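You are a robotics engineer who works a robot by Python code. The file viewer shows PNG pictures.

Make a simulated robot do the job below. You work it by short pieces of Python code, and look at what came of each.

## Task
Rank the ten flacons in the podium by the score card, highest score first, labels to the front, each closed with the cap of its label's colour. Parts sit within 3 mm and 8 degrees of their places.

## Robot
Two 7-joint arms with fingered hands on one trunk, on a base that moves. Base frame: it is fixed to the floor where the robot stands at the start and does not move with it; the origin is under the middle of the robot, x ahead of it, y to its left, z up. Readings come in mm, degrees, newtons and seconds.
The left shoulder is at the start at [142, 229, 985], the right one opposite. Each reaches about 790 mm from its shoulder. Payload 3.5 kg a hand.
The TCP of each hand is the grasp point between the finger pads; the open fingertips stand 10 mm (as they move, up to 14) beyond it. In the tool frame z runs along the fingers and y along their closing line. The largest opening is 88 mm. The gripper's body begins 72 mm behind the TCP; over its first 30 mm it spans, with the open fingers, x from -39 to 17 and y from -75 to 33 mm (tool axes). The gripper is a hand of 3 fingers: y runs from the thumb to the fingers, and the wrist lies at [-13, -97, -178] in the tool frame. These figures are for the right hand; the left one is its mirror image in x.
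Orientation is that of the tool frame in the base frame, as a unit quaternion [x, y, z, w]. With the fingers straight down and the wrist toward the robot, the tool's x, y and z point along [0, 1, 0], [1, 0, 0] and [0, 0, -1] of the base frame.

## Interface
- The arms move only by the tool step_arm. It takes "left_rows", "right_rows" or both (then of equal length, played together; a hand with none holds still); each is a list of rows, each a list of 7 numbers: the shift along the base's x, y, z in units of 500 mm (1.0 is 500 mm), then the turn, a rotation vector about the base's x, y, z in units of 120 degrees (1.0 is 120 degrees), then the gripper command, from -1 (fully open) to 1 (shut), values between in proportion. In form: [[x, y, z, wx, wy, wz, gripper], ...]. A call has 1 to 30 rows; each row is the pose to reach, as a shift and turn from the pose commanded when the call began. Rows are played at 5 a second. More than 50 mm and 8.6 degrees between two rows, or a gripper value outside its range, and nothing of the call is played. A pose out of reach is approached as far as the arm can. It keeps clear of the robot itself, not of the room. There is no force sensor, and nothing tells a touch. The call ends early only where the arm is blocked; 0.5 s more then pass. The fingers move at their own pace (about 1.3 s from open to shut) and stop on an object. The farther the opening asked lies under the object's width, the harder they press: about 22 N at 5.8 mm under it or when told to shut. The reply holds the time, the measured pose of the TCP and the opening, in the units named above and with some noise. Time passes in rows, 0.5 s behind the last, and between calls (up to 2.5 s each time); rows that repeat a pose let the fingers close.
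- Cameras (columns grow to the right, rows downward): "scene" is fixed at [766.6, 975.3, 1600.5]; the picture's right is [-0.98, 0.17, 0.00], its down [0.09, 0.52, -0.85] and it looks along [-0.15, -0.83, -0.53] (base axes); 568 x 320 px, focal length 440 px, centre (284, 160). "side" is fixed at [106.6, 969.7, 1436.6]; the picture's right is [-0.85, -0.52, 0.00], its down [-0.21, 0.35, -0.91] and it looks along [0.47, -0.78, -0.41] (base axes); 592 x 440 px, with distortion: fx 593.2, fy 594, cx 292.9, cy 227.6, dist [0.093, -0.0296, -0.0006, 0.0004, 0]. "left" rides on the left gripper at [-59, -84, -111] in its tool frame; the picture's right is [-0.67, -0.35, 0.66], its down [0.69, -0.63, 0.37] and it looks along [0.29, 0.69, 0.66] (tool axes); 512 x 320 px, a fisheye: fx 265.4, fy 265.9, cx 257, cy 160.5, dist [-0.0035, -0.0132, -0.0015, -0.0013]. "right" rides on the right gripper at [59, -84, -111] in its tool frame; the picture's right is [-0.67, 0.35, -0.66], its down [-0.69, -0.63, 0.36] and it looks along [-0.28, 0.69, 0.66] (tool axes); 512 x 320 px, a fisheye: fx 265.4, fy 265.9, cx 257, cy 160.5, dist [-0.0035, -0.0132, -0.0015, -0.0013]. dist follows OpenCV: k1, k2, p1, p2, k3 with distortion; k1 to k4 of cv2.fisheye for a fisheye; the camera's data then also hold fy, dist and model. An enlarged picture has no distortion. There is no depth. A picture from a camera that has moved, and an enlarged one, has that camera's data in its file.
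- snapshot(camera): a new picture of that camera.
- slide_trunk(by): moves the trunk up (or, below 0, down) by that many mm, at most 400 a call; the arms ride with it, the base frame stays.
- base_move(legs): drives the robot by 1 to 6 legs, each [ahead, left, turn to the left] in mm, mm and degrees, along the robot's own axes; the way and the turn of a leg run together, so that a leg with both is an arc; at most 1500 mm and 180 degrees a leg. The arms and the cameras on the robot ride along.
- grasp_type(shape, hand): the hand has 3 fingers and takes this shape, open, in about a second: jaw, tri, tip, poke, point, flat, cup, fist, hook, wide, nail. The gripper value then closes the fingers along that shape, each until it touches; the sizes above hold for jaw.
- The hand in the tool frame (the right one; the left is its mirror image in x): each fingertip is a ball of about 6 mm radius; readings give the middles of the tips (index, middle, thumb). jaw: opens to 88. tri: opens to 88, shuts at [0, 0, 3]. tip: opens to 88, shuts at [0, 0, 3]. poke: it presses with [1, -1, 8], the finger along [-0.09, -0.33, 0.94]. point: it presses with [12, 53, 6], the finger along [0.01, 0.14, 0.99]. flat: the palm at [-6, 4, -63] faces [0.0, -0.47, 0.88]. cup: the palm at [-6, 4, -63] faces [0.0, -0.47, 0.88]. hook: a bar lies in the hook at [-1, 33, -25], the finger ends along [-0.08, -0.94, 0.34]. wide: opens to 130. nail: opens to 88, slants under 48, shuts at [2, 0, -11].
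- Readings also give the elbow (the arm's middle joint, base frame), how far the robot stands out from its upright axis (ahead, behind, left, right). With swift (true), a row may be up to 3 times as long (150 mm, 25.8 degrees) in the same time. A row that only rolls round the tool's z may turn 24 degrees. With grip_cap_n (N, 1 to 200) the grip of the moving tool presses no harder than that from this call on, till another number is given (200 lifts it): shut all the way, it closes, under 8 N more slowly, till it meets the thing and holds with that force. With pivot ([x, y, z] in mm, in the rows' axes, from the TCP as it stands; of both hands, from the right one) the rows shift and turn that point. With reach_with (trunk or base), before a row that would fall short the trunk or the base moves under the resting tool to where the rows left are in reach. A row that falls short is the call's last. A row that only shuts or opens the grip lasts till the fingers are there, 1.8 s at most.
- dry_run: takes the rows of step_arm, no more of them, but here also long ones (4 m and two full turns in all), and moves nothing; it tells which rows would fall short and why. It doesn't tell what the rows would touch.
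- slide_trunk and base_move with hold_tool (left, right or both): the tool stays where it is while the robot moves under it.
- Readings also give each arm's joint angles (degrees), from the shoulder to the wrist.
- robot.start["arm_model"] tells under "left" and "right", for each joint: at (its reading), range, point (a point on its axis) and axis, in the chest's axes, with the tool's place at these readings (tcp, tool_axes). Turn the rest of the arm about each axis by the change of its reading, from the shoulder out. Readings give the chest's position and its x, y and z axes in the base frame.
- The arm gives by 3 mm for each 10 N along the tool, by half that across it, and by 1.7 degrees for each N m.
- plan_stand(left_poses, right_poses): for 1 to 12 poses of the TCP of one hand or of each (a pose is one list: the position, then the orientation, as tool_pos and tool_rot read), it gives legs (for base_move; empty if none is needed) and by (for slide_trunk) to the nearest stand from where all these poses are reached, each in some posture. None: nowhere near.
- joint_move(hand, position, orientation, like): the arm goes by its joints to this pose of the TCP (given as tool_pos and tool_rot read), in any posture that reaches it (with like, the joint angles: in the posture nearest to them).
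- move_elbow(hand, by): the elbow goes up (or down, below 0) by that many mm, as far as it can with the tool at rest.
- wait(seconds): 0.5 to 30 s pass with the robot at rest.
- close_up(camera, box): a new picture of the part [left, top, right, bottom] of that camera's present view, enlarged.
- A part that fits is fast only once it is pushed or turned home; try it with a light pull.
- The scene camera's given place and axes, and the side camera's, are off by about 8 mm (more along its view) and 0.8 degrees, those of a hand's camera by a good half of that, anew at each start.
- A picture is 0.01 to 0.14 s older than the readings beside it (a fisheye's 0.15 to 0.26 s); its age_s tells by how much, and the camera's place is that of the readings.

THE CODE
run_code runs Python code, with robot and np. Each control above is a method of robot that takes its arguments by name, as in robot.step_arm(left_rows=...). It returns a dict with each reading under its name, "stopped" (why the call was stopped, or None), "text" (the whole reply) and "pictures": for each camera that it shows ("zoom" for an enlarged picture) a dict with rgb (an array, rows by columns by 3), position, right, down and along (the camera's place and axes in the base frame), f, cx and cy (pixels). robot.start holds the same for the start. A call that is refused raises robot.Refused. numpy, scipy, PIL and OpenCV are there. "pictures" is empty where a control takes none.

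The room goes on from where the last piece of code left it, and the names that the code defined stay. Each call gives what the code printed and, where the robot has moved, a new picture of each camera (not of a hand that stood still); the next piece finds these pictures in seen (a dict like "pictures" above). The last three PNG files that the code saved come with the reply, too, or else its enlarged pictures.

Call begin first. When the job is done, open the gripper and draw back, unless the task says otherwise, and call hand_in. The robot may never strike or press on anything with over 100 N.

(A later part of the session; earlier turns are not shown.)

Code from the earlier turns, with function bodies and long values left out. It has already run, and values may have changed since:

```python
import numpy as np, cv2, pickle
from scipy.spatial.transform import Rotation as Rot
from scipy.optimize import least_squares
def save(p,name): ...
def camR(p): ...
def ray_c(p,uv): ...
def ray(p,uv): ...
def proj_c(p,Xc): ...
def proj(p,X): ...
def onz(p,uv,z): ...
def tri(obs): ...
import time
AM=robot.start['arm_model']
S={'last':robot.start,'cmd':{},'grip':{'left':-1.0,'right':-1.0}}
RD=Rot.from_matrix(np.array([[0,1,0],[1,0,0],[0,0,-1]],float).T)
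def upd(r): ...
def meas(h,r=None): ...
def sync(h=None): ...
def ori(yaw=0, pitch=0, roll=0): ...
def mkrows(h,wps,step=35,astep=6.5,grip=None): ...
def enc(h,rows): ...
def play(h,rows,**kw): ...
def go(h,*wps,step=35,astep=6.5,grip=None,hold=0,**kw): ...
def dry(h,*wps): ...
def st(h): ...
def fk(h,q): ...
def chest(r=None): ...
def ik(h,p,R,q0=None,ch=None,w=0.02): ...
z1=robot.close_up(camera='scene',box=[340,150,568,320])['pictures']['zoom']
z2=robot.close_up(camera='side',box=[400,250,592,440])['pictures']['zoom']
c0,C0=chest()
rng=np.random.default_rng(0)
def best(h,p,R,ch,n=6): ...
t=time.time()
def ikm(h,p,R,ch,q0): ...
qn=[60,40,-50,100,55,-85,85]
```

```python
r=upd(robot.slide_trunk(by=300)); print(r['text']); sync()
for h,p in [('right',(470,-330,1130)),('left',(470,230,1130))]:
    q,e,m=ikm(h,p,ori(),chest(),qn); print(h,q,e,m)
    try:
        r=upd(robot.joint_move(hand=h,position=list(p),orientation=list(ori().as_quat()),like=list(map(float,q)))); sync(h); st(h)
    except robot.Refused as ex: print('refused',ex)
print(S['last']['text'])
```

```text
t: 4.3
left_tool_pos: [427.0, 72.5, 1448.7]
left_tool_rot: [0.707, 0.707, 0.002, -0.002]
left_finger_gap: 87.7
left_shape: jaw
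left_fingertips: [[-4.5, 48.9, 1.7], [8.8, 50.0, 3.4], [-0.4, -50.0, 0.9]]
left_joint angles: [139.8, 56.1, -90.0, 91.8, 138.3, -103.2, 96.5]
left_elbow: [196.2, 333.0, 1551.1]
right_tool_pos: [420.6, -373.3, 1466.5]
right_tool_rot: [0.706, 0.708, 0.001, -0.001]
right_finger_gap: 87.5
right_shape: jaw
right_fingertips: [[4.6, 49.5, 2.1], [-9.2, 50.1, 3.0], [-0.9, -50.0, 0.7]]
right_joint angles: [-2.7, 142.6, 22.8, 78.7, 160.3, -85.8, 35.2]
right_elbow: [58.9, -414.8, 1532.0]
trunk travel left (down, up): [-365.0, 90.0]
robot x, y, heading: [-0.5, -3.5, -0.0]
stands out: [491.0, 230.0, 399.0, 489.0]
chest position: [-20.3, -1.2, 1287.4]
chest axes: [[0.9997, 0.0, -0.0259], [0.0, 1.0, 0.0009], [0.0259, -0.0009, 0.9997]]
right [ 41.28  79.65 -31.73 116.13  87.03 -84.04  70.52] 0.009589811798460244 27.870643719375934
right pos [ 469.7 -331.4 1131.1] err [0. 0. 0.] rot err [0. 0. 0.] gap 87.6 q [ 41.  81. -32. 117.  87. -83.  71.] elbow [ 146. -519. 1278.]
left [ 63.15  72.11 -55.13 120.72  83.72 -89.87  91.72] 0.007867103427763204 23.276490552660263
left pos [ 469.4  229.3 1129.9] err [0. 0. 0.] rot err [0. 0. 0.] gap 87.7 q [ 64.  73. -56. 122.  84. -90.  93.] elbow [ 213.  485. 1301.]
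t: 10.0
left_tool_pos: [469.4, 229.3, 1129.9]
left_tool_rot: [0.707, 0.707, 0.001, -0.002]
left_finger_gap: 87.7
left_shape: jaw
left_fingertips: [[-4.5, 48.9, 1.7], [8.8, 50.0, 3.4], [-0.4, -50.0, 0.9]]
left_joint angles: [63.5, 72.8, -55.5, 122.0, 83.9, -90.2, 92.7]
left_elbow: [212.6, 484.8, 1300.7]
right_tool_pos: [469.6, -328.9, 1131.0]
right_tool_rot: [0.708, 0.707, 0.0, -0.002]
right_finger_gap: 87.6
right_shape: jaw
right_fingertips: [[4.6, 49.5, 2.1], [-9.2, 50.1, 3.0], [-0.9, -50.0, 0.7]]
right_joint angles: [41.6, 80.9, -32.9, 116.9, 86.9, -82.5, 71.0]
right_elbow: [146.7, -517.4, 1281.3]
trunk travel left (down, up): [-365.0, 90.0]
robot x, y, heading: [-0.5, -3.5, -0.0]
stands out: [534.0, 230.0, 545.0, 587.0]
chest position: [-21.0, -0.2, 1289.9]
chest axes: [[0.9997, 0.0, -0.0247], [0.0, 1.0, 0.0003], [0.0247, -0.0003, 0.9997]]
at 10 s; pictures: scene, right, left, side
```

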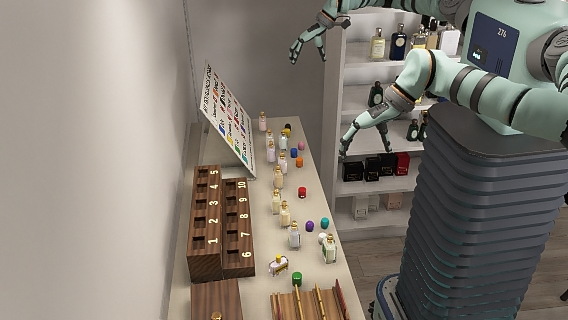

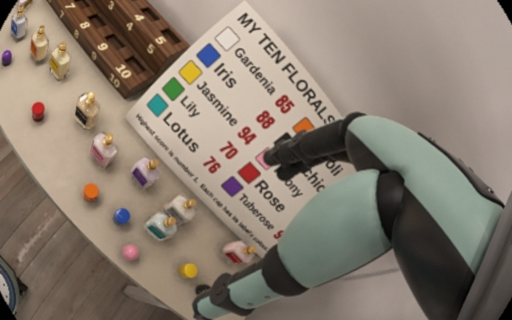

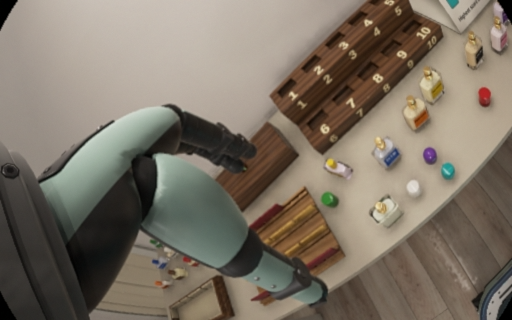

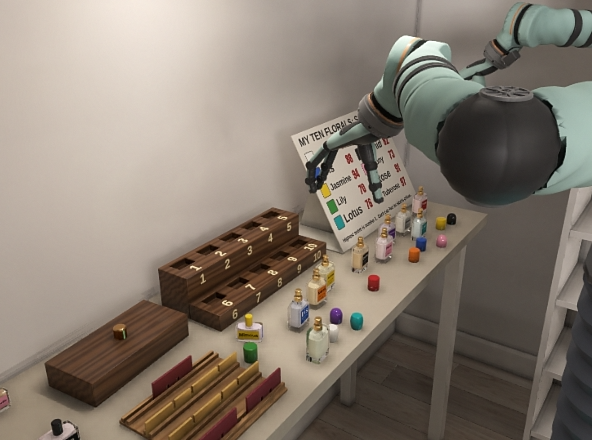

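```python
r=upd(robot.slide_trunk(by=-60)); sync(); print(chest(), r['trunk travel left (down, up)'],r['stands out'])
r=upd(robot.slide_trunk(by=-60)); sync(); print(chest(), r['trunk travel left (down, up)'],r['stands out'])
st('left'); st('right')
c1,C1=chest()
for dx,dy,dz in [(170,60,0),(170,60,60)]:
    ch=(c1+[dx,dy,dz],C1); print(dx,dy,dz)
    for h,pts in [('right',[(825,185,930),(825,185,1020),(820,110,930),(808,-110,930),(750,190,870),(592,-500,850),(541,-351,850),(480,-340,820),(597,-127,850),(533,-66,820)]),('left',[(825,185,930),(808,-110,1020),(733,-105,870),(520,200,850),(500,83,820),(533,-66,820)])]:
        for p in pts:
            q,e,m=ikm(h,p,ori(),ch,qn); print(' ',h,p,q.round(0),round(e,1),round(m),(C1@fk(h,q)[2][3]+ch[0]).round(0))
```

```text
(array([  -7.6,    0.7, 1227.4]), array([[ 1.  ,  0.  ,  0.06],
       [ 0.  ,  1.  , -0.  ],
       [-0.06,  0.  ,  1.  ]])) [-305.0, 150.0] [534.0, 230.0, 548.0, 589.0]
(array([   7. ,   -0.7, 1171.2]), array([[ 0.99,  0.  ,  0.12],
       [ 0.  ,  1.  , -0.  ],
       [-0.12,  0.  ,  0.99]])) [-245.0, 210.0] [534.0, 230.0, 553.0, 595.0]
left pos [ 468.3  230.5 1011.2] err [0. 0. 0.] rot err [0. 0. 0.] gap 87.7 q [ 67.  78. -54. 129.  85. -92.  97.] elbow [ 227.  492. 1186.]
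right pos [ 469.5 -328.3 1011.3] err [0. 0. 0.] rot err [0. 0. 0.] gap 87.6 q [ 47.  92. -37. 124.  87. -75.  74.] elbow [ 150. -527. 1197.]
170 60 0
  right (825, 185, 930) [ 98. -11. -83.  11.  85. -62.  69.] 13.6 9 [ 481.   -2. 1145.]
  right (825, 185, 1020) [107.  -8. -78.  11.  91. -72.  67.] 9.2 9 [ 483.    0. 1192.]
  right (820, 110, 930) [ 88.   9. -69.  45.  69. -77.  82.] 0.0 32 [ 526. -110. 1132.]
  right (808, -110, 930) [ 67.  42. -52.  80.  68. -83.  73.] 0.0 64 [ 491. -307. 1091.]
  right (750, 190, 870) [ 86.  -1. -76.  46.  64. -78.  97.] 0.0 22 [ 504.  -62. 1103.]
  right (592, -500, 850) [ -3.  65.  10.  89.  87. -61.   9.] 0.0 55 [ 214. -456. 1044.]
  right (541, -351, 850) [ -9.  93. -17. 124.  49. -42.  70.] 0.0 20 [ 224. -482. 1169.]
  right (480, -340, 820) [-21.  96. -20. 130.  22. -38.  92.] 0.0 14 [ 210. -482. 1188.]
  right (597, -127, 850) [  32.   52.  -44.  127.   53. -100.   96.] 0.0 17 [ 360. -389.  999.]
  right (533, -66, 820) [  22.   36.  -47.  132.   41. -114.  100.] 0.0 12 [ 320. -331.  926.]
  left (825, 185, 930) [ 73.  35. -56.  72.  67. -81.  74.] 0.0 58 [ 511.  386. 1099.]
  left (808, -110, 1020) [109. -13. -83.  11.  94. -71.  72.] 19.3 9 [ 469.  102. 1191.]
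  left (733, -105, 870) [ 89.  -8. -78.  38.  67. -77.  97.] 0.0 15 [ 487.  146. 1109.]
  left (520, 200, 850) [  21.   38.  -44.  139.   48. -122.  103.] 0.0 5 [317. 462. 931.]
  left (500, 83, 820) [  10.    5.  -48.  125.   18. -121.   85.] 0.0 19 [251. 301. 866.]
  left (533, -66, 820) [  50.   -2.  -68.   94.   47. -127.  127.] 0.0 21 [422. 230. 950.]
170 60 60
  right (825, 185, 930) [ 92. -12. -87.  11.  80. -54.  71.] 22.4 9 [ 476.   -6. 1174.]
  right (825, 185, 1020) [101. -10. -83.  11.  89. -65.  69.] 11.0 9 [ 482.   -1. 1221.]
  right (820, 110, 930) [ 84.   4. -70.  37.  63. -68.  78.] 0.0 27 [ 514.  -92. 1162.]
  right (808, -110, 930) [ 62.  38. -51.  76.  59. -76.  70.] 0.0 61 [ 482. -296. 1115.]
  right (750, 190, 870) [ 81.  -9. -77.  31.  58. -67.  91.] 0.0 14 [ 480.  -35. 1134.]
  right (592, -500, 850) [  1.  75. -15.  83.  90. -36.   3.] 0.0 61 [ 235. -469. 1141.]
  right (541, -351, 850) [ -1.  84. -30. 117.  38. -40.  71.] 0.0 27 [ 229. -479. 1180.]
  right (480, -340, 820) [-13.  83. -29. 122.  19. -38.  84.] 0.0 22 [ 197. -478. 1177.]
  right (597, -127, 850) [ 26.  47. -46. 120.  40. -90.  89.] 0.0 24 [ 337. -376. 1030.]
  right (533, -66, 820) [ 16.  34. -49. 123.  27. -99.  91.] 0.0 21 [ 288. -324.  971.]
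  left (825, 185, 930) [ 66.  31. -53.  67.  58. -75.  70.] 0.0 54 [ 501.  373. 1120.]
  left (808, -110, 1020) [102. -14. -80.  11.  84. -65.  73.] 21.3 9 [ 469.  103. 1220.]
  left (733, -105, 870) [ 85. -21. -80.  12.  63. -61.  85.] 0.8 2 [ 442.   99. 1142.]
  left (520, 200, 850) [  15.   37.  -46.  130.   32. -105.   93.] 0.0 14 [283. 458. 978.]
  left (500, 83, 820) [  15.   14.  -56.  116.   18. -110.   95.] 0.0 28 [278. 346. 934.]
  left (533, -66, 820) [  41.   -4.  -69.   85.   30. -113.  116.] 0.0 19 [387. 229. 983.]
at 13 s; pictures: scene, right, left, side
```

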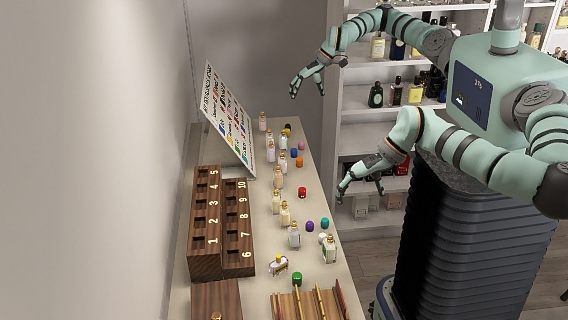

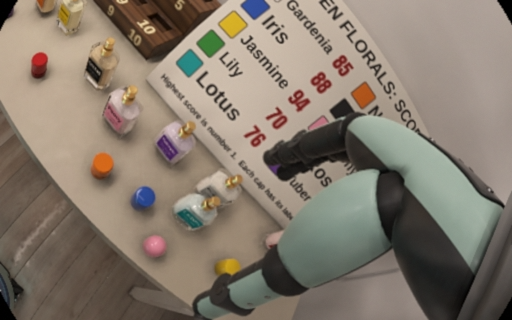

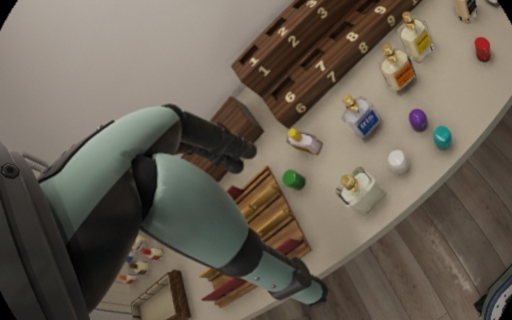

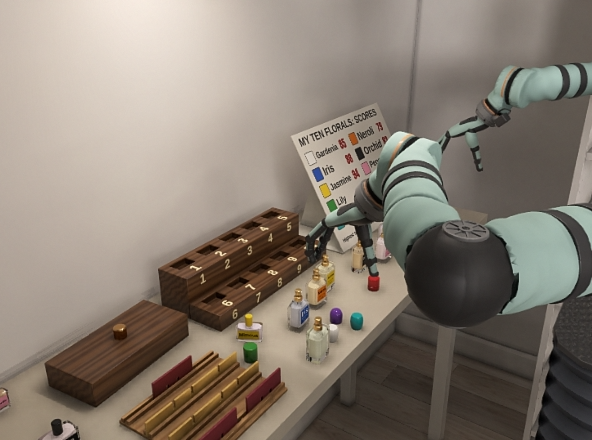

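```python
r=upd(robot.slide_trunk(by=40)); sync()
go('left',([440,200,1120],ori())); go('right',([420,-330,1130],ori()))
r=upd(robot.base_move(legs=[[160,70,0]])); print(r['text']); sync()
z=robot.close_up(camera='side',box=[280,95,440,260])['pictures']['zoom']; save(z,'a.png')
```

```text
t: 18.6
left_tool_pos: [595.4, 270.0, 1120.0]
left_tool_rot: [0.709, 0.705, -0.003, -0.001]
left_finger_gap: 87.7
left_shape: jaw
left_fingertips: [[-4.5, 48.9, 1.7], [8.8, 50.0, 3.4], [-0.4, -50.0, 0.9]]
left_joint angles: [79.8, 77.0, -54.4, 130.9, 101.4, -101.6, 104.5]
left_elbow: [383.5, 547.6, 1264.7]
right_tool_pos: [576.8, -257.1, 1134.4]
right_tool_rot: [0.707, 0.708, -0.001, 0.003]
right_finger_gap: 87.6
right_shape: jaw
right_fingertips: [[4.6, 49.5, 2.1], [-9.2, 50.1, 3.0], [-0.9, -50.0, 0.7]]
right_joint angles: [53.1, 103.7, -33.0, 129.2, 104.4, -78.5, 73.3]
right_elbow: [257.1, -456.7, 1295.7]
trunk travel left (down, up): [-283.0, 172.0]
robot x, y, heading: [152.6, 73.0, -0.0]
stands out: [503.0, 261.0, 539.0, 598.0]
chest position: [153.6, 69.6, 1207.4]
chest axes: [[0.9966, 0.0026, -0.0829], [-0.0026, 1.0, 0.0], [0.0829, 0.0003, 0.9966]]
at 19 s; pictures: scene, right, left, side, a.png
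```

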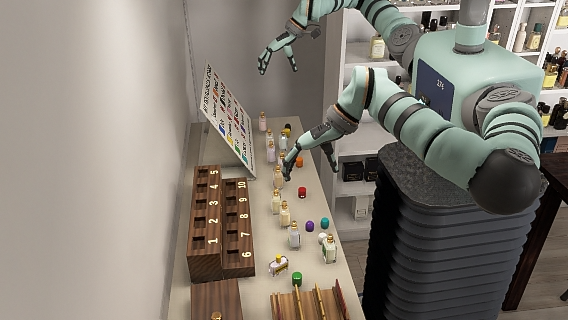

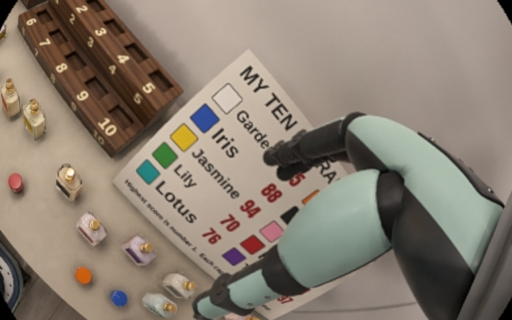

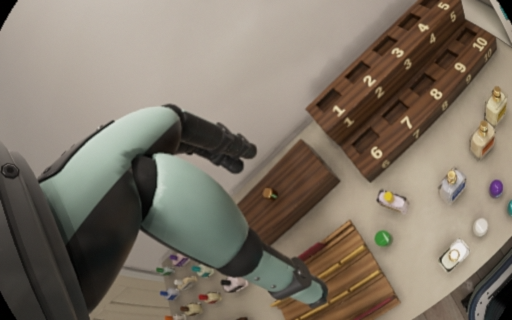

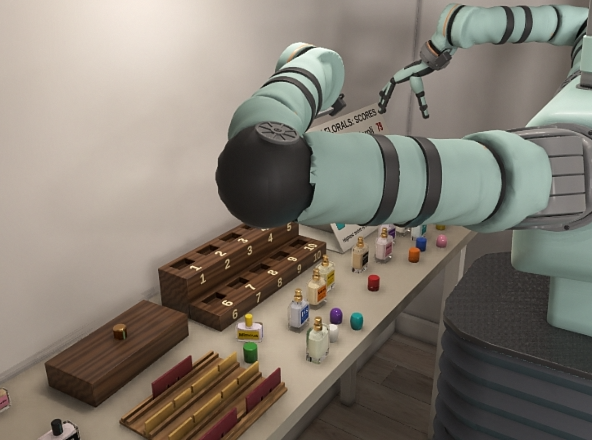

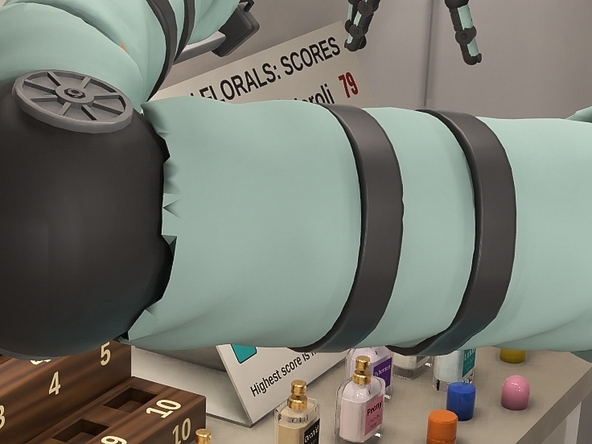

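```python
t=time.time()
for i in range(4):
    r=robot.snapshot(camera='left'); p=r['pictures']['left']; print(p['position'],p['along']*100,p['age_s'],[k for k in r.keys()][:6])
print(r['text'])
for i in range(4):
    r=robot.close_up(camera='left',box=[290,0,500,200]); p=r['pictures']['zoom']; print(p['position'],p['along']*100,p['f'],p['cx'],p['cy'],p['rgb'].shape)
save(p,'a.png')
print(time.time()-t)
A=[]
for i in range(8):
    r=upd(robot.wait(seconds=0.5)); A.append(np.r_[r['left_tool_pos'],np.degrees((Rot.from_quat(r['left_tool_rot'])*RD.inv()).as_rotvec()),r['right_tool_pos'],r['robot x, y, heading']])
print(np.array(A)); print(np.std(A,0))
print(time.time()-t)
```

```text
[ 509.5  214.5 1232.1] [ 69.39  27.87 -66.4 ] 0.22 ['stopped', 'text', 'taken', 'pictures']
[ 509.5  214.5 1232.1] [ 69.39  27.87 -66.4 ] 0.22 ['stopped', 'text', 'taken', 'pictures']
[ 509.5  214.5 1232.1] [ 69.39  27.87 -66.4 ] 0.22 ['stopped', 'text', 'taken', 'pictures']
[ 509.5  214.5 1232.1] [ 69.39  27.87 -66.4 ] 0.22 ['stopped', 'text', 'taken', 'pictures']
taken
[ 509.5  214.5 1232.1] [ 69.39  27.87 -66.4 ] 216.5 47.5 464.1 (512, 512, 3)
[ 509.5  214.5 1232.1] [ 69.39  27.87 -66.4 ] 216.5 47.5 464.1 (512, 512, 3)
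[ 509.5  214.5 1232.1] [ 69.39  27.87 -66.4 ] 216.5 47.5 464.1 (512, 512, 3)
[ 509.5  214.5 1232.1] [ 69.39  27.87 -66.4 ] 216.5 47.5 464.1 (512, 512, 3)
6.954470872879028
[[ 594.6   270.4  1120.7    -0.16    0.32   -0.32  576.6  -257.8  1132.7   152.3    72.9    -0.1 ]
 [ 593.6   269.9  1121.5    -0.16    0.32   -0.32  575.6  -257.4  1133.3   152.4    72.9    -0.1 ]
 [ 593.5   269.9  1121.5    -0.16    0.32   -0.32  575.5  -257.3  1133.5   152.4    72.9    -0.1 ]
 [ 593.6   269.9  1121.4    -0.16    0.32   -0.32  575.7  -257.2  1133.4   152.4    72.9    -0.1 ]
 [ 593.7   269.9  1121.4    -0.16    0.32   -0.32  575.7  -257.3  1133.4   152.4    72.9    -0.1 ]
 [ 593.6   269.9  1121.4    -0.16    0.32   -0.32  575.7  -257.3  1133.4   152.4    72.9    -0.1 ]
 [ 593.6   269.9  1121.4    -0.16    0.32   -0.32  575.7  -257.3  1133.4   152.4    72.9    -0.1 ]
 [ 593.6   269.9  1121.4    -0.16    0.32   -0.32  575.7  -257.3  1133.4   152.4    72.9    -0.1 ]]
[0.33 0.17 0.24 0.   0.   0.   0.32 0.17 0.24 0.03 0.   0.  ]
9.777534008026123
at 23 s; pictures: scene, side, a.png
```

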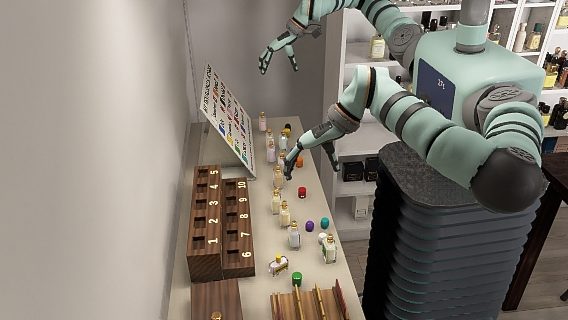

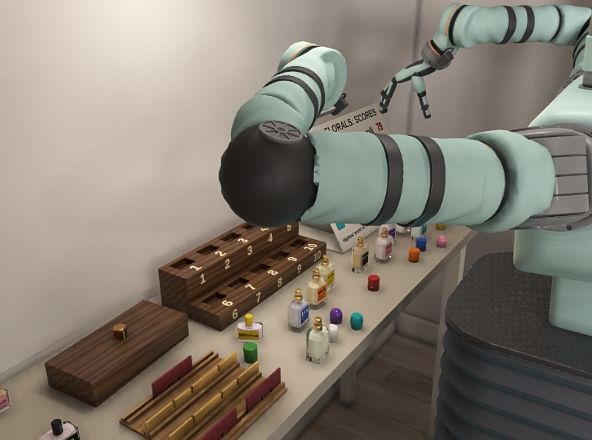

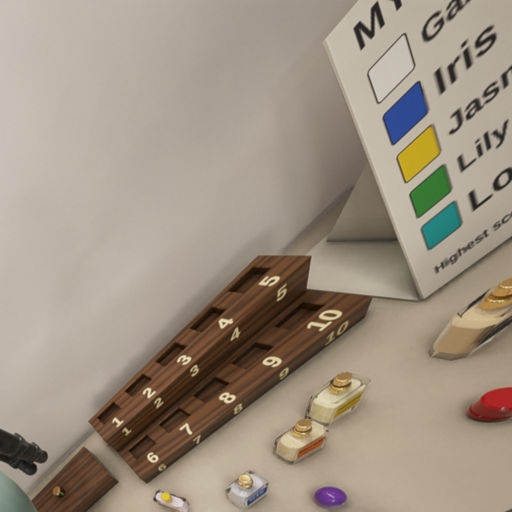

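```python
lib3 = r'''
CAL={'left':np.zeros(6),'right':np.zeros(6),'scene':np.zeros(6),'side':np.zeros(6)}
FISH={k:robot.start['pictures'][k] for k in ['left','right','scene','side']}
def fix(p,cal=None):
    # apply the hand-eye correction (camera frame: shift mm, rotvec deg)
    c=CAL[p['cam']] if cal is None else cal
    R=p['R0']; q=dict(p); q['position']=p['pos0']+R@c[:3]
    R2=R@Rot.from_rotvec(np.radians(c[3:])).as_matrix()
    q['right'],q['down'],q['along']=R2[:,0],R2[:,1],R2[:,2]; return q
def tag(p,cam):
    p=dict(p); p['cam']=cam; p['R0']=camR(p); p['pos0']=np.array(p['position'],float)
    if cam in('left','right'): p['tool']=meas(cam)
    return fix(p)
def snap(cam): return tag(robot.snapshot(camera=cam)['pictures'][cam],cam)
def zoombox(cam,box):
    H,W=FISH[cam]['rgb'].shape[:2]
    b=[int(max(0,box[0])),int(max(0,box[1])),int(min(W,box[2])),int(min(H,box[3]))]
    return tag(robot.close_up(camera=cam,box=b)['pictures']['zoom'],cam)
def zoomat(cam,X,rad,full=None):
    full=full or snap(cam)
    X=np.array(X,float); uv=proj(full,X)[0]; d=np.linalg.norm(X-full['position']); s=max(12,full['f']*rad/d)
    return zoombox(cam,[uv[0]-s,uv[1]-s,uv[0]+s,uv[1]+s])
def warp(p,pts,shape):
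    Xc=(pts-np.array(p['position']))@camR(p); uv=proj_c(p,Xc); uv[Xc[:,2]<1]=-10
    uv=uv.reshape(shape[0],shape[1],2).astype(np.float32)
    return cv2.remap(np.asarray(p['rgb']).astype(np.uint8),uv[...,0],uv[...,1],cv2.INTER_CUBIC)
def ortho(p,z,xr,yr,res=0.5):
    # picture: up is +x, left is +y
    xs=np.arange(xr[1],xr[0],-res); ys=np.arange(yr[1],yr[0],-res)
    X,Y=np.meshgrid(xs,ys,indexing='ij'); return warp(p,np.c_[X.ravel(),Y.ravel(),np.full(X.size,z)],X.shape)
def upright(p,X,rad,n=600):
    # virtual pinhole camera at the same place, looking at X, base z up
    o=np.array(p['position'],float); a=np.array(X,float)-o; d=np.linalg.norm(a); a/=d
    rt=np.cross(a,[0,0,1]); rt/=np.linalg.norm(rt); dn=np.cross(a,rt); f=n/2*d/rad
    u,v=np.meshgrid(np.arange(n),np.arange(n)); 
    pts=o+100*(a+((u.ravel()-n/2)/f)[:,None]*rt+((v.ravel()-n/2)/f)[:,None]*dn)
    return {'rgb':warp(p,pts,(n,n)),'position':o,'right':rt,'down':dn,'along':a,'f':f,'cx':n/2,'cy':n/2}
def look(cam,X,rad,n=600,full=None):
    z=zoomat(cam,X,rad,full); u=upright(z,X,rad,n); u['src']=z; return u
def settle(s=0.6): return upd(robot.wait(seconds=s))
def tile(ims,name,cols=2):
    ims=[np.asarray(i['rgb'] if isinstance(i,dict) else i) for i in ims]
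    h=max(i.shape[0] for i in ims); w=max(i.shape[1] for i in ims); rows=(len(ims)+cols-1)//cols
    T=np.zeros((h*rows,w*min(cols,len(ims)),3),np.uint8)
    for k,i in enumerate(ims): T[(k//cols)*h:(k//cols)*h+i.shape[0],(k%cols)*w:(k%cols)*w+i.shape[1]]=i
    save(T,name)
'''
open('lib3.py','w').write(lib3); exec(lib3); sync()
VL=[]
def calview(h,store,targets):
    settle(0.8); f=snap(h); zs=[]
    for X in targets:
        uv=proj(f,X)[0]
        if 20<uv[0]<492 and 15<uv[1]<305: zs.append(zoomat(h,X,95,f))
    store.append((f,zs)); st(h)
TG=[(770,150,865),(760,-40,865)]
for p,o in [((660,220,1040),ori()),((700,200,1000),ori(0,10,0)),((640,140,1000),ori(20,0,0)),((740,260,1020),ori(-25,5,0))]:
    go('left',(p,o)); calview('left',VL,TG)
tile([v[0] for v in VL],'a.png'); tile([z for v in VL for z in v[1]],'b.png',3)
```

```text
left pos [ 660.5  221.8 1038.5] err [ 0.5  1.8 -1.5] rot err [-0.16 -0.    0.16] gap 87.7 q [ 74.  59. -61. 116.  83. -98. 104.] elbow [ 446.  496. 1202.]
left pos [702.1 199.  999.5] err [ 2.1 -1.  -0.5] rot err [ 0.18 -0.1   0.23] gap 87.7 q [ 76.  48. -63.  96.  88. -96.  92.] elbow [ 474.  450. 1185.]
left pos [ 640.6  140.4 1000.2] err [0.6 0.4 0.2] rot err [-0.07 -0.09  0.04] gap 87.7 q [  84.   41.  -76.  111.   90. -119.  146.] elbow [ 496.  402. 1206.]
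left pos [ 741.6  259.8 1022.1] err [ 1.6 -0.2  2.1] rot err [-0.15 -0.15 -0.  ] gap 87.7 q [ 71.  56. -56.  88.  93. -77.  44.] elbow [ 446.  487. 1186.]
at 33 s; pictures: scene, left, side, a.png, b.png
```

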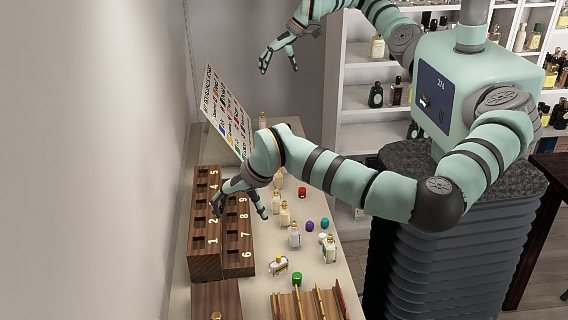

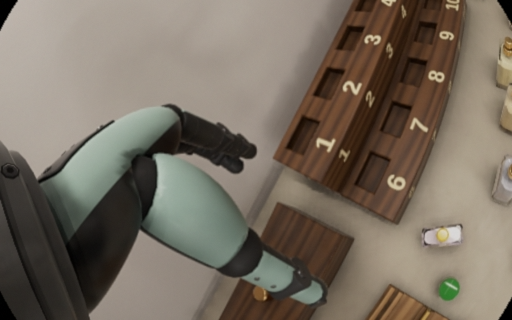

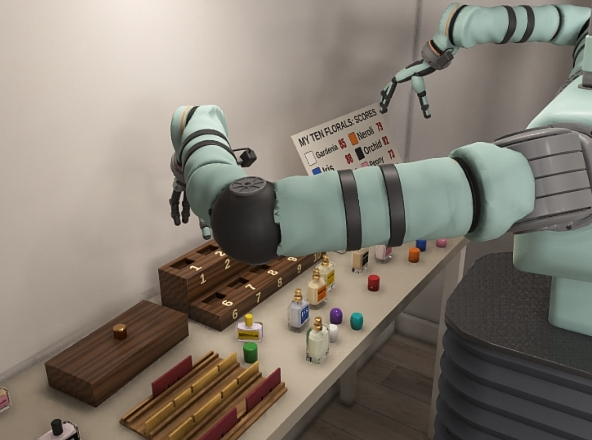

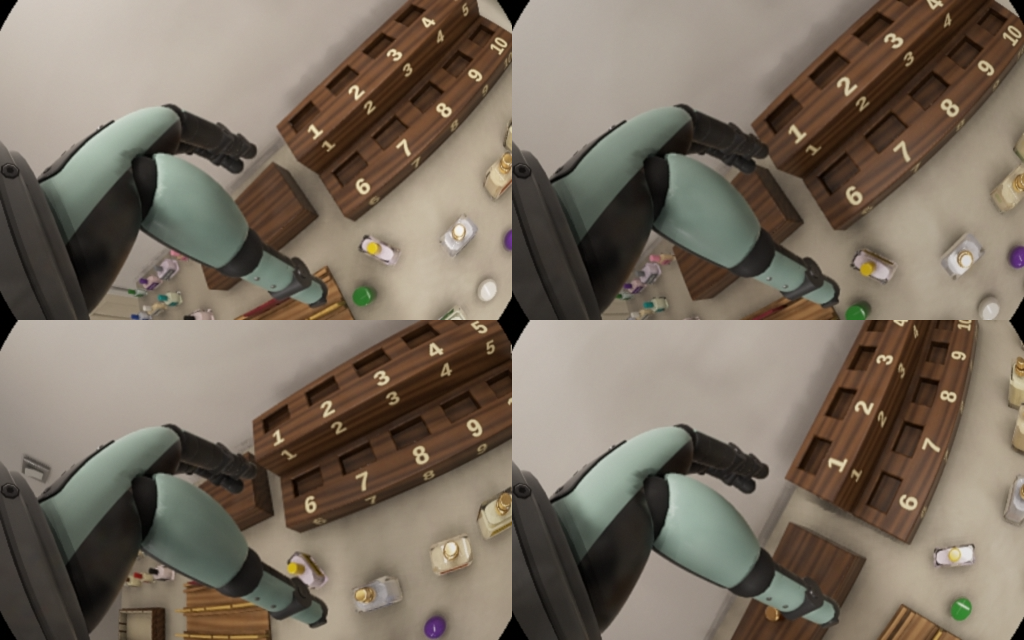

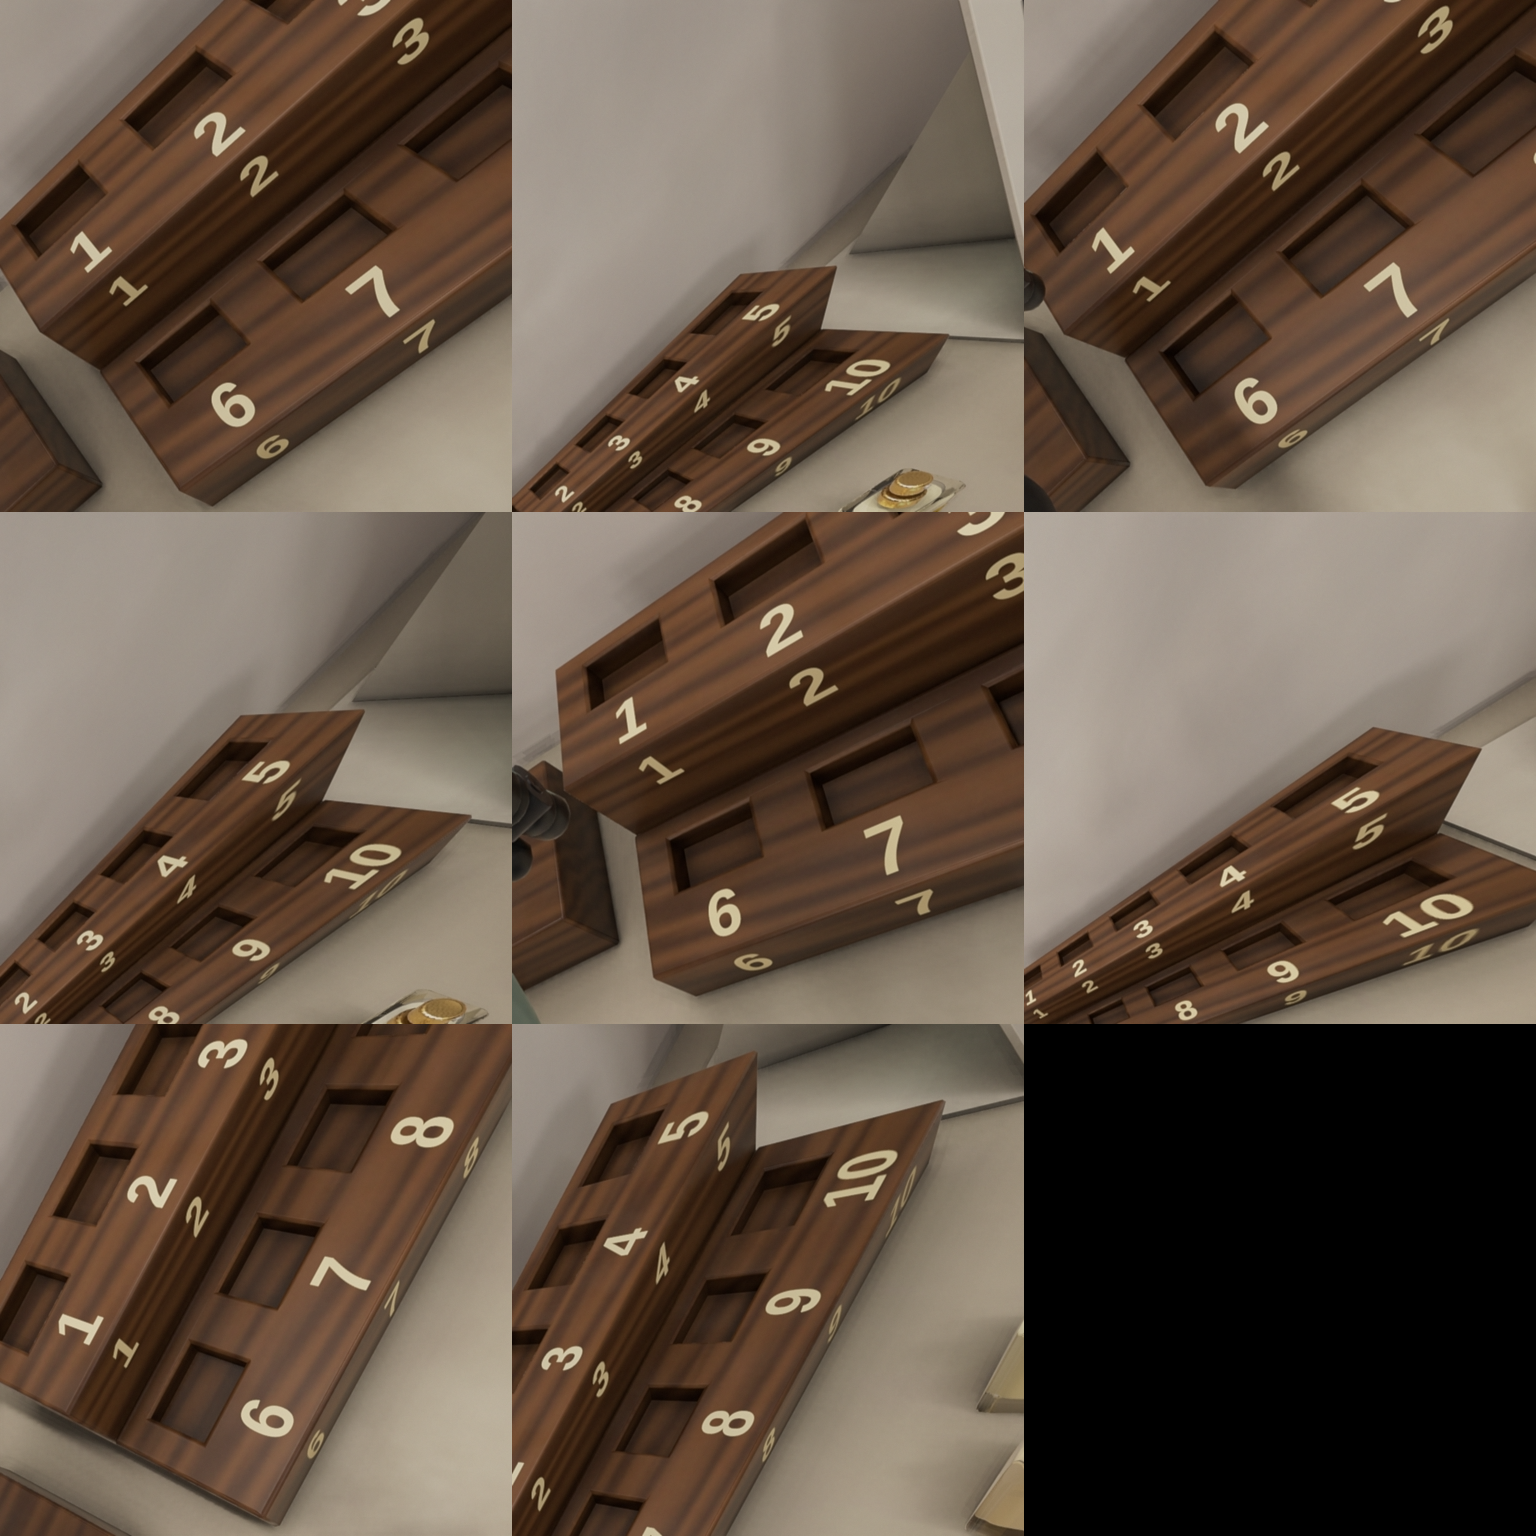

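```python
for p,o in [((700,120,1030),ori(-20,20,0)),((660,120,1080),ori(0,0,-20)),((680,60,1020),ori(15,15,15)),((620,60,1040),ori(0,-15,0)),((720,140,1060),ori(-50,10,10)),((680,100,1060),ori(40,15,-10))]:
    t=dry('left',(p,o))
    if 'every row' not in t: print(p,t); continue
    go('left',(p,o)); calview('left',VL,TG)
go('left',((600,330,1130),ori()))
tile([v[0] for v in VL[4:]],'a.png',3)
```

```text
left pos [ 701.3  121.1 1029.1] err [ 1.3  1.1 -0.9] rot err [-0.04  0.03  0.07] gap 87.7 q [ 87.  36. -67.  79. 106. -96.  69.] elbow [ 504.  376. 1217.]
left pos [ 661.   120.1 1079.5] err [ 1.   0.1 -0.5] rot err [ 0.13 -0.15  0.11] gap 87.7 q [ 80.  53. -62. 114.  81. -84. 112.] elbow [ 469.  464. 1215.]
left pos [ 681.7   60.3 1017.6] err [ 1.7  0.3 -2.4] rot err [ 0.11 -0.   -0.06] gap 87.7 q [  98.   19.  -81.   69.  111. -115.  116.] elbow [ 512.  274. 1239.]
left pos [ 621.    59.2 1039.2] err [ 1.  -0.8 -0.8] rot err [-0.08 -0.03 -0.01] gap 87.7 q [  96.   34.  -85.  118.   76. -112.  144.] elbow [ 507.  352. 1251.]
left pos [ 719.8  138.5 1059. ] err [-0.2 -1.5 -1. ] rot err [-0.24 -0.11  0.07] gap 87.7 q [ 92.  45. -73.  86. 103. -76.  30.] elbow [ 495.  411. 1252.]
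left pos [ 681.9   99.4 1060.8] err [ 1.9 -0.6  0.8] rot err [ 0.17 -0.3  -0.06] gap 87.7 q [108.  39. -92.  92. 111. -92. 149.] elbow [ 496.  356. 1317.]
at 52 s; pictures: scene, left, side, a.png
```

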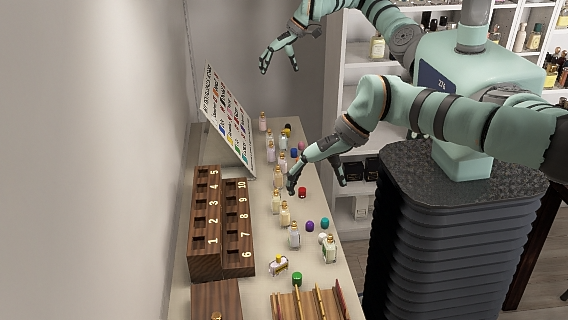

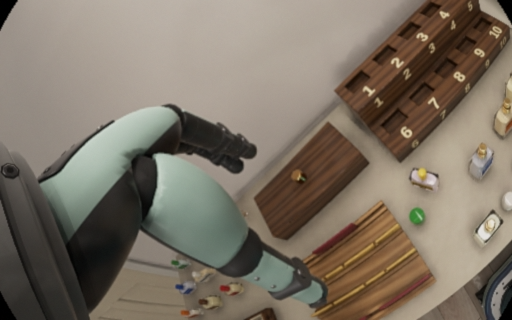

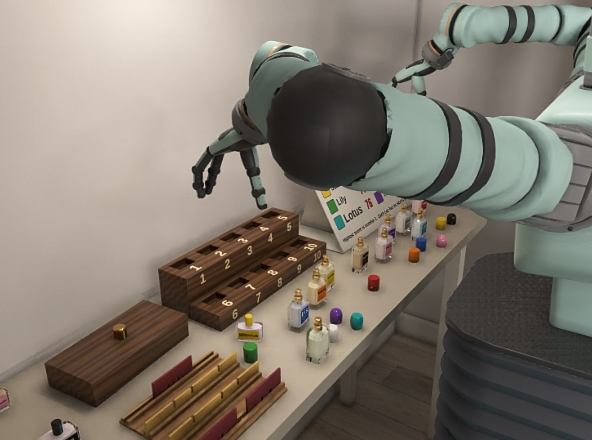

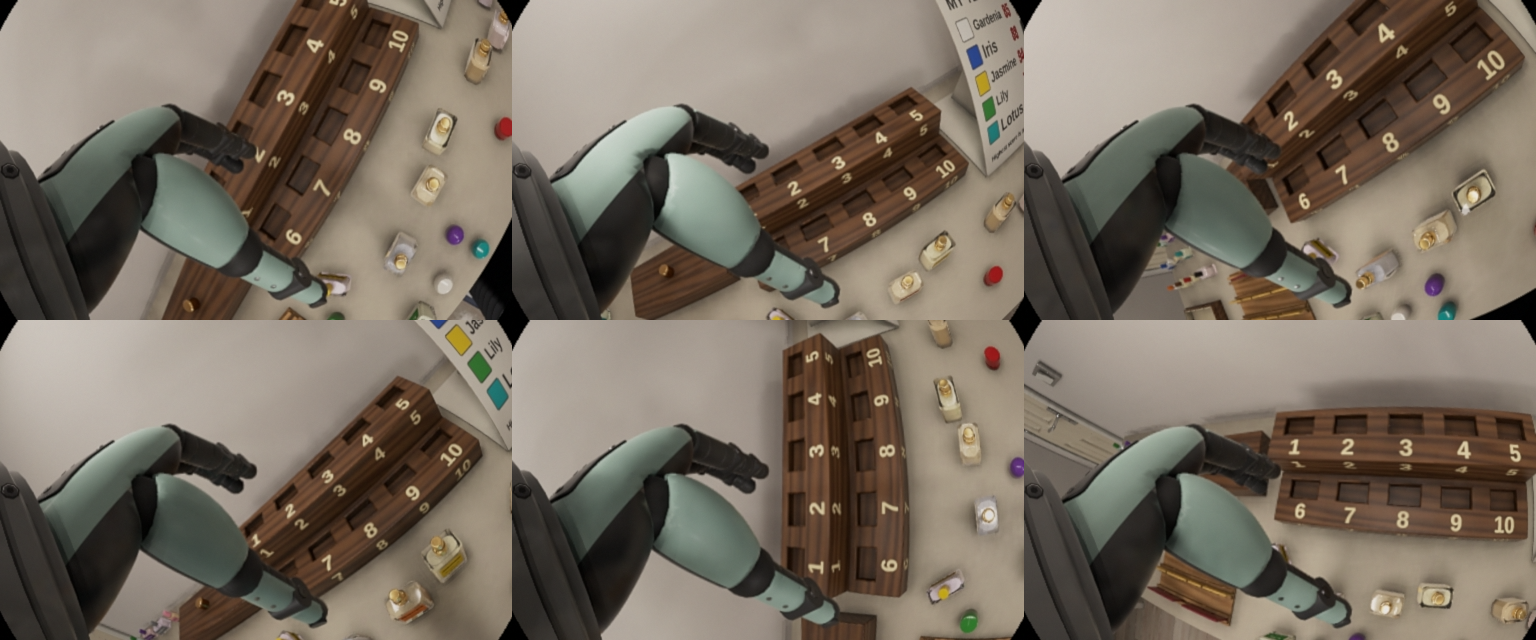

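```python
VR=[]
go('right',((600,-120,1130),ori()))
for p,o in [((640,-90,1040),ori()),((690,-40,1010),ori(0,12,0)),((640,0,1000),ori(-20,0,0)),((720,-60,1060),ori(25,5,0)),((700,30,1030),ori(20,20,0)),((660,20,1080),ori(0,0,20)),((680,70,1020),ori(-15,15,-15)),((620,40,1040),ori(0,-15,0)),((720,0,1060),ori(50,10,-10)),((680,20,1060),ori(-40,15,10))]:
    t=dry('right',(p,o))
    if 'every row' not in t: print(p,t); continue
    go('right',(p,o)); calview('right',VR,TG)
go('right',((580,-200,1130),ori()))
tile([v[0] for v in VR],'a.png',3)
```

```text
right pos [ 641.8  -89.9 1039.5] err [ 1.8  0.1 -0.5] rot err [-0.08 -0.08  0.  ] gap 87.6 q [  68.   60.  -54.  121.   84. -104.  105.] elbow [ 435. -365. 1182.]
right pos [ 691.4  -39.6 1009.7] err [ 1.4  0.4 -0.3] rot err [-0.01 -0.15 -0.08] gap 87.6 q [  73.   44.  -57.   96.   91. -106.   96.] elbow [ 479. -296. 1170.]
right pos [641.6  -2.1 999.6] err [ 1.6 -2.1 -0.4] rot err [-0.09 -0.07  0.05] gap 87.6 q [  80.   40.  -71.  111.   90. -124.  146.] elbow [ 494. -263. 1181.]
right pos [ 721.6  -60.  1058.1] err [ 1.6  0.  -1.9] rot err [ 0.08 -0.25 -0.06] gap 87.6 q [ 72.  50. -50.  94.  93. -91.  57.] elbow [ 469. -322. 1179.]
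right pos [ 701.3   30.2 1028.3] err [ 1.3  0.2 -1.7] rot err [ 0.01 -0.07  0.17] gap 87.6 q [  83.   33.  -60.   78.  103. -103.   72.] elbow [ 508. -223. 1196.]
right pos [ 662.1   20.7 1081. ] err [2.1 0.7 1. ] rot err [ 0.19 -0.2   0.21] gap 87.6 q [ 73.  50. -53. 114.  82. -92. 111.] elbow [ 469. -320. 1180.]
right pos [ 682.3   70.8 1020.1] err [2.3 0.8 0.1] rot err [ 0.13  0.19 -0.16] gap 87.6 q [  94.   20.  -75.   71.  109. -122.  118.] elbow [ 513. -142. 1223.]
right pos [ 621.8   40.4 1039.8] err [ 1.8  0.4 -0.2] rot err [-0.2  -0.03 -0.35] gap 87.6 q [  86.   40.  -77.  123.   74. -117.  139.] elbow [ 502. -257. 1212.]
right pos [ 720.8    0.  1059.4] err [ 0.8  0.  -0.6] rot err [-0.01  0.23 -0.  ] gap 87.6 q [ 87.  44. -66.  86. 101. -83.  32.] elbow [ 496. -272. 1229.]
right pos [ 680.3   18.8 1059.8] err [ 0.3 -1.2 -0.2] rot err [-0.21  0.08  0.01] gap 87.6 q [102.  43. -85.  95. 109. -99. 150.] elbow [ 494. -245. 1294.]
at 83 s; pictures: scene, right, side, a.png
```

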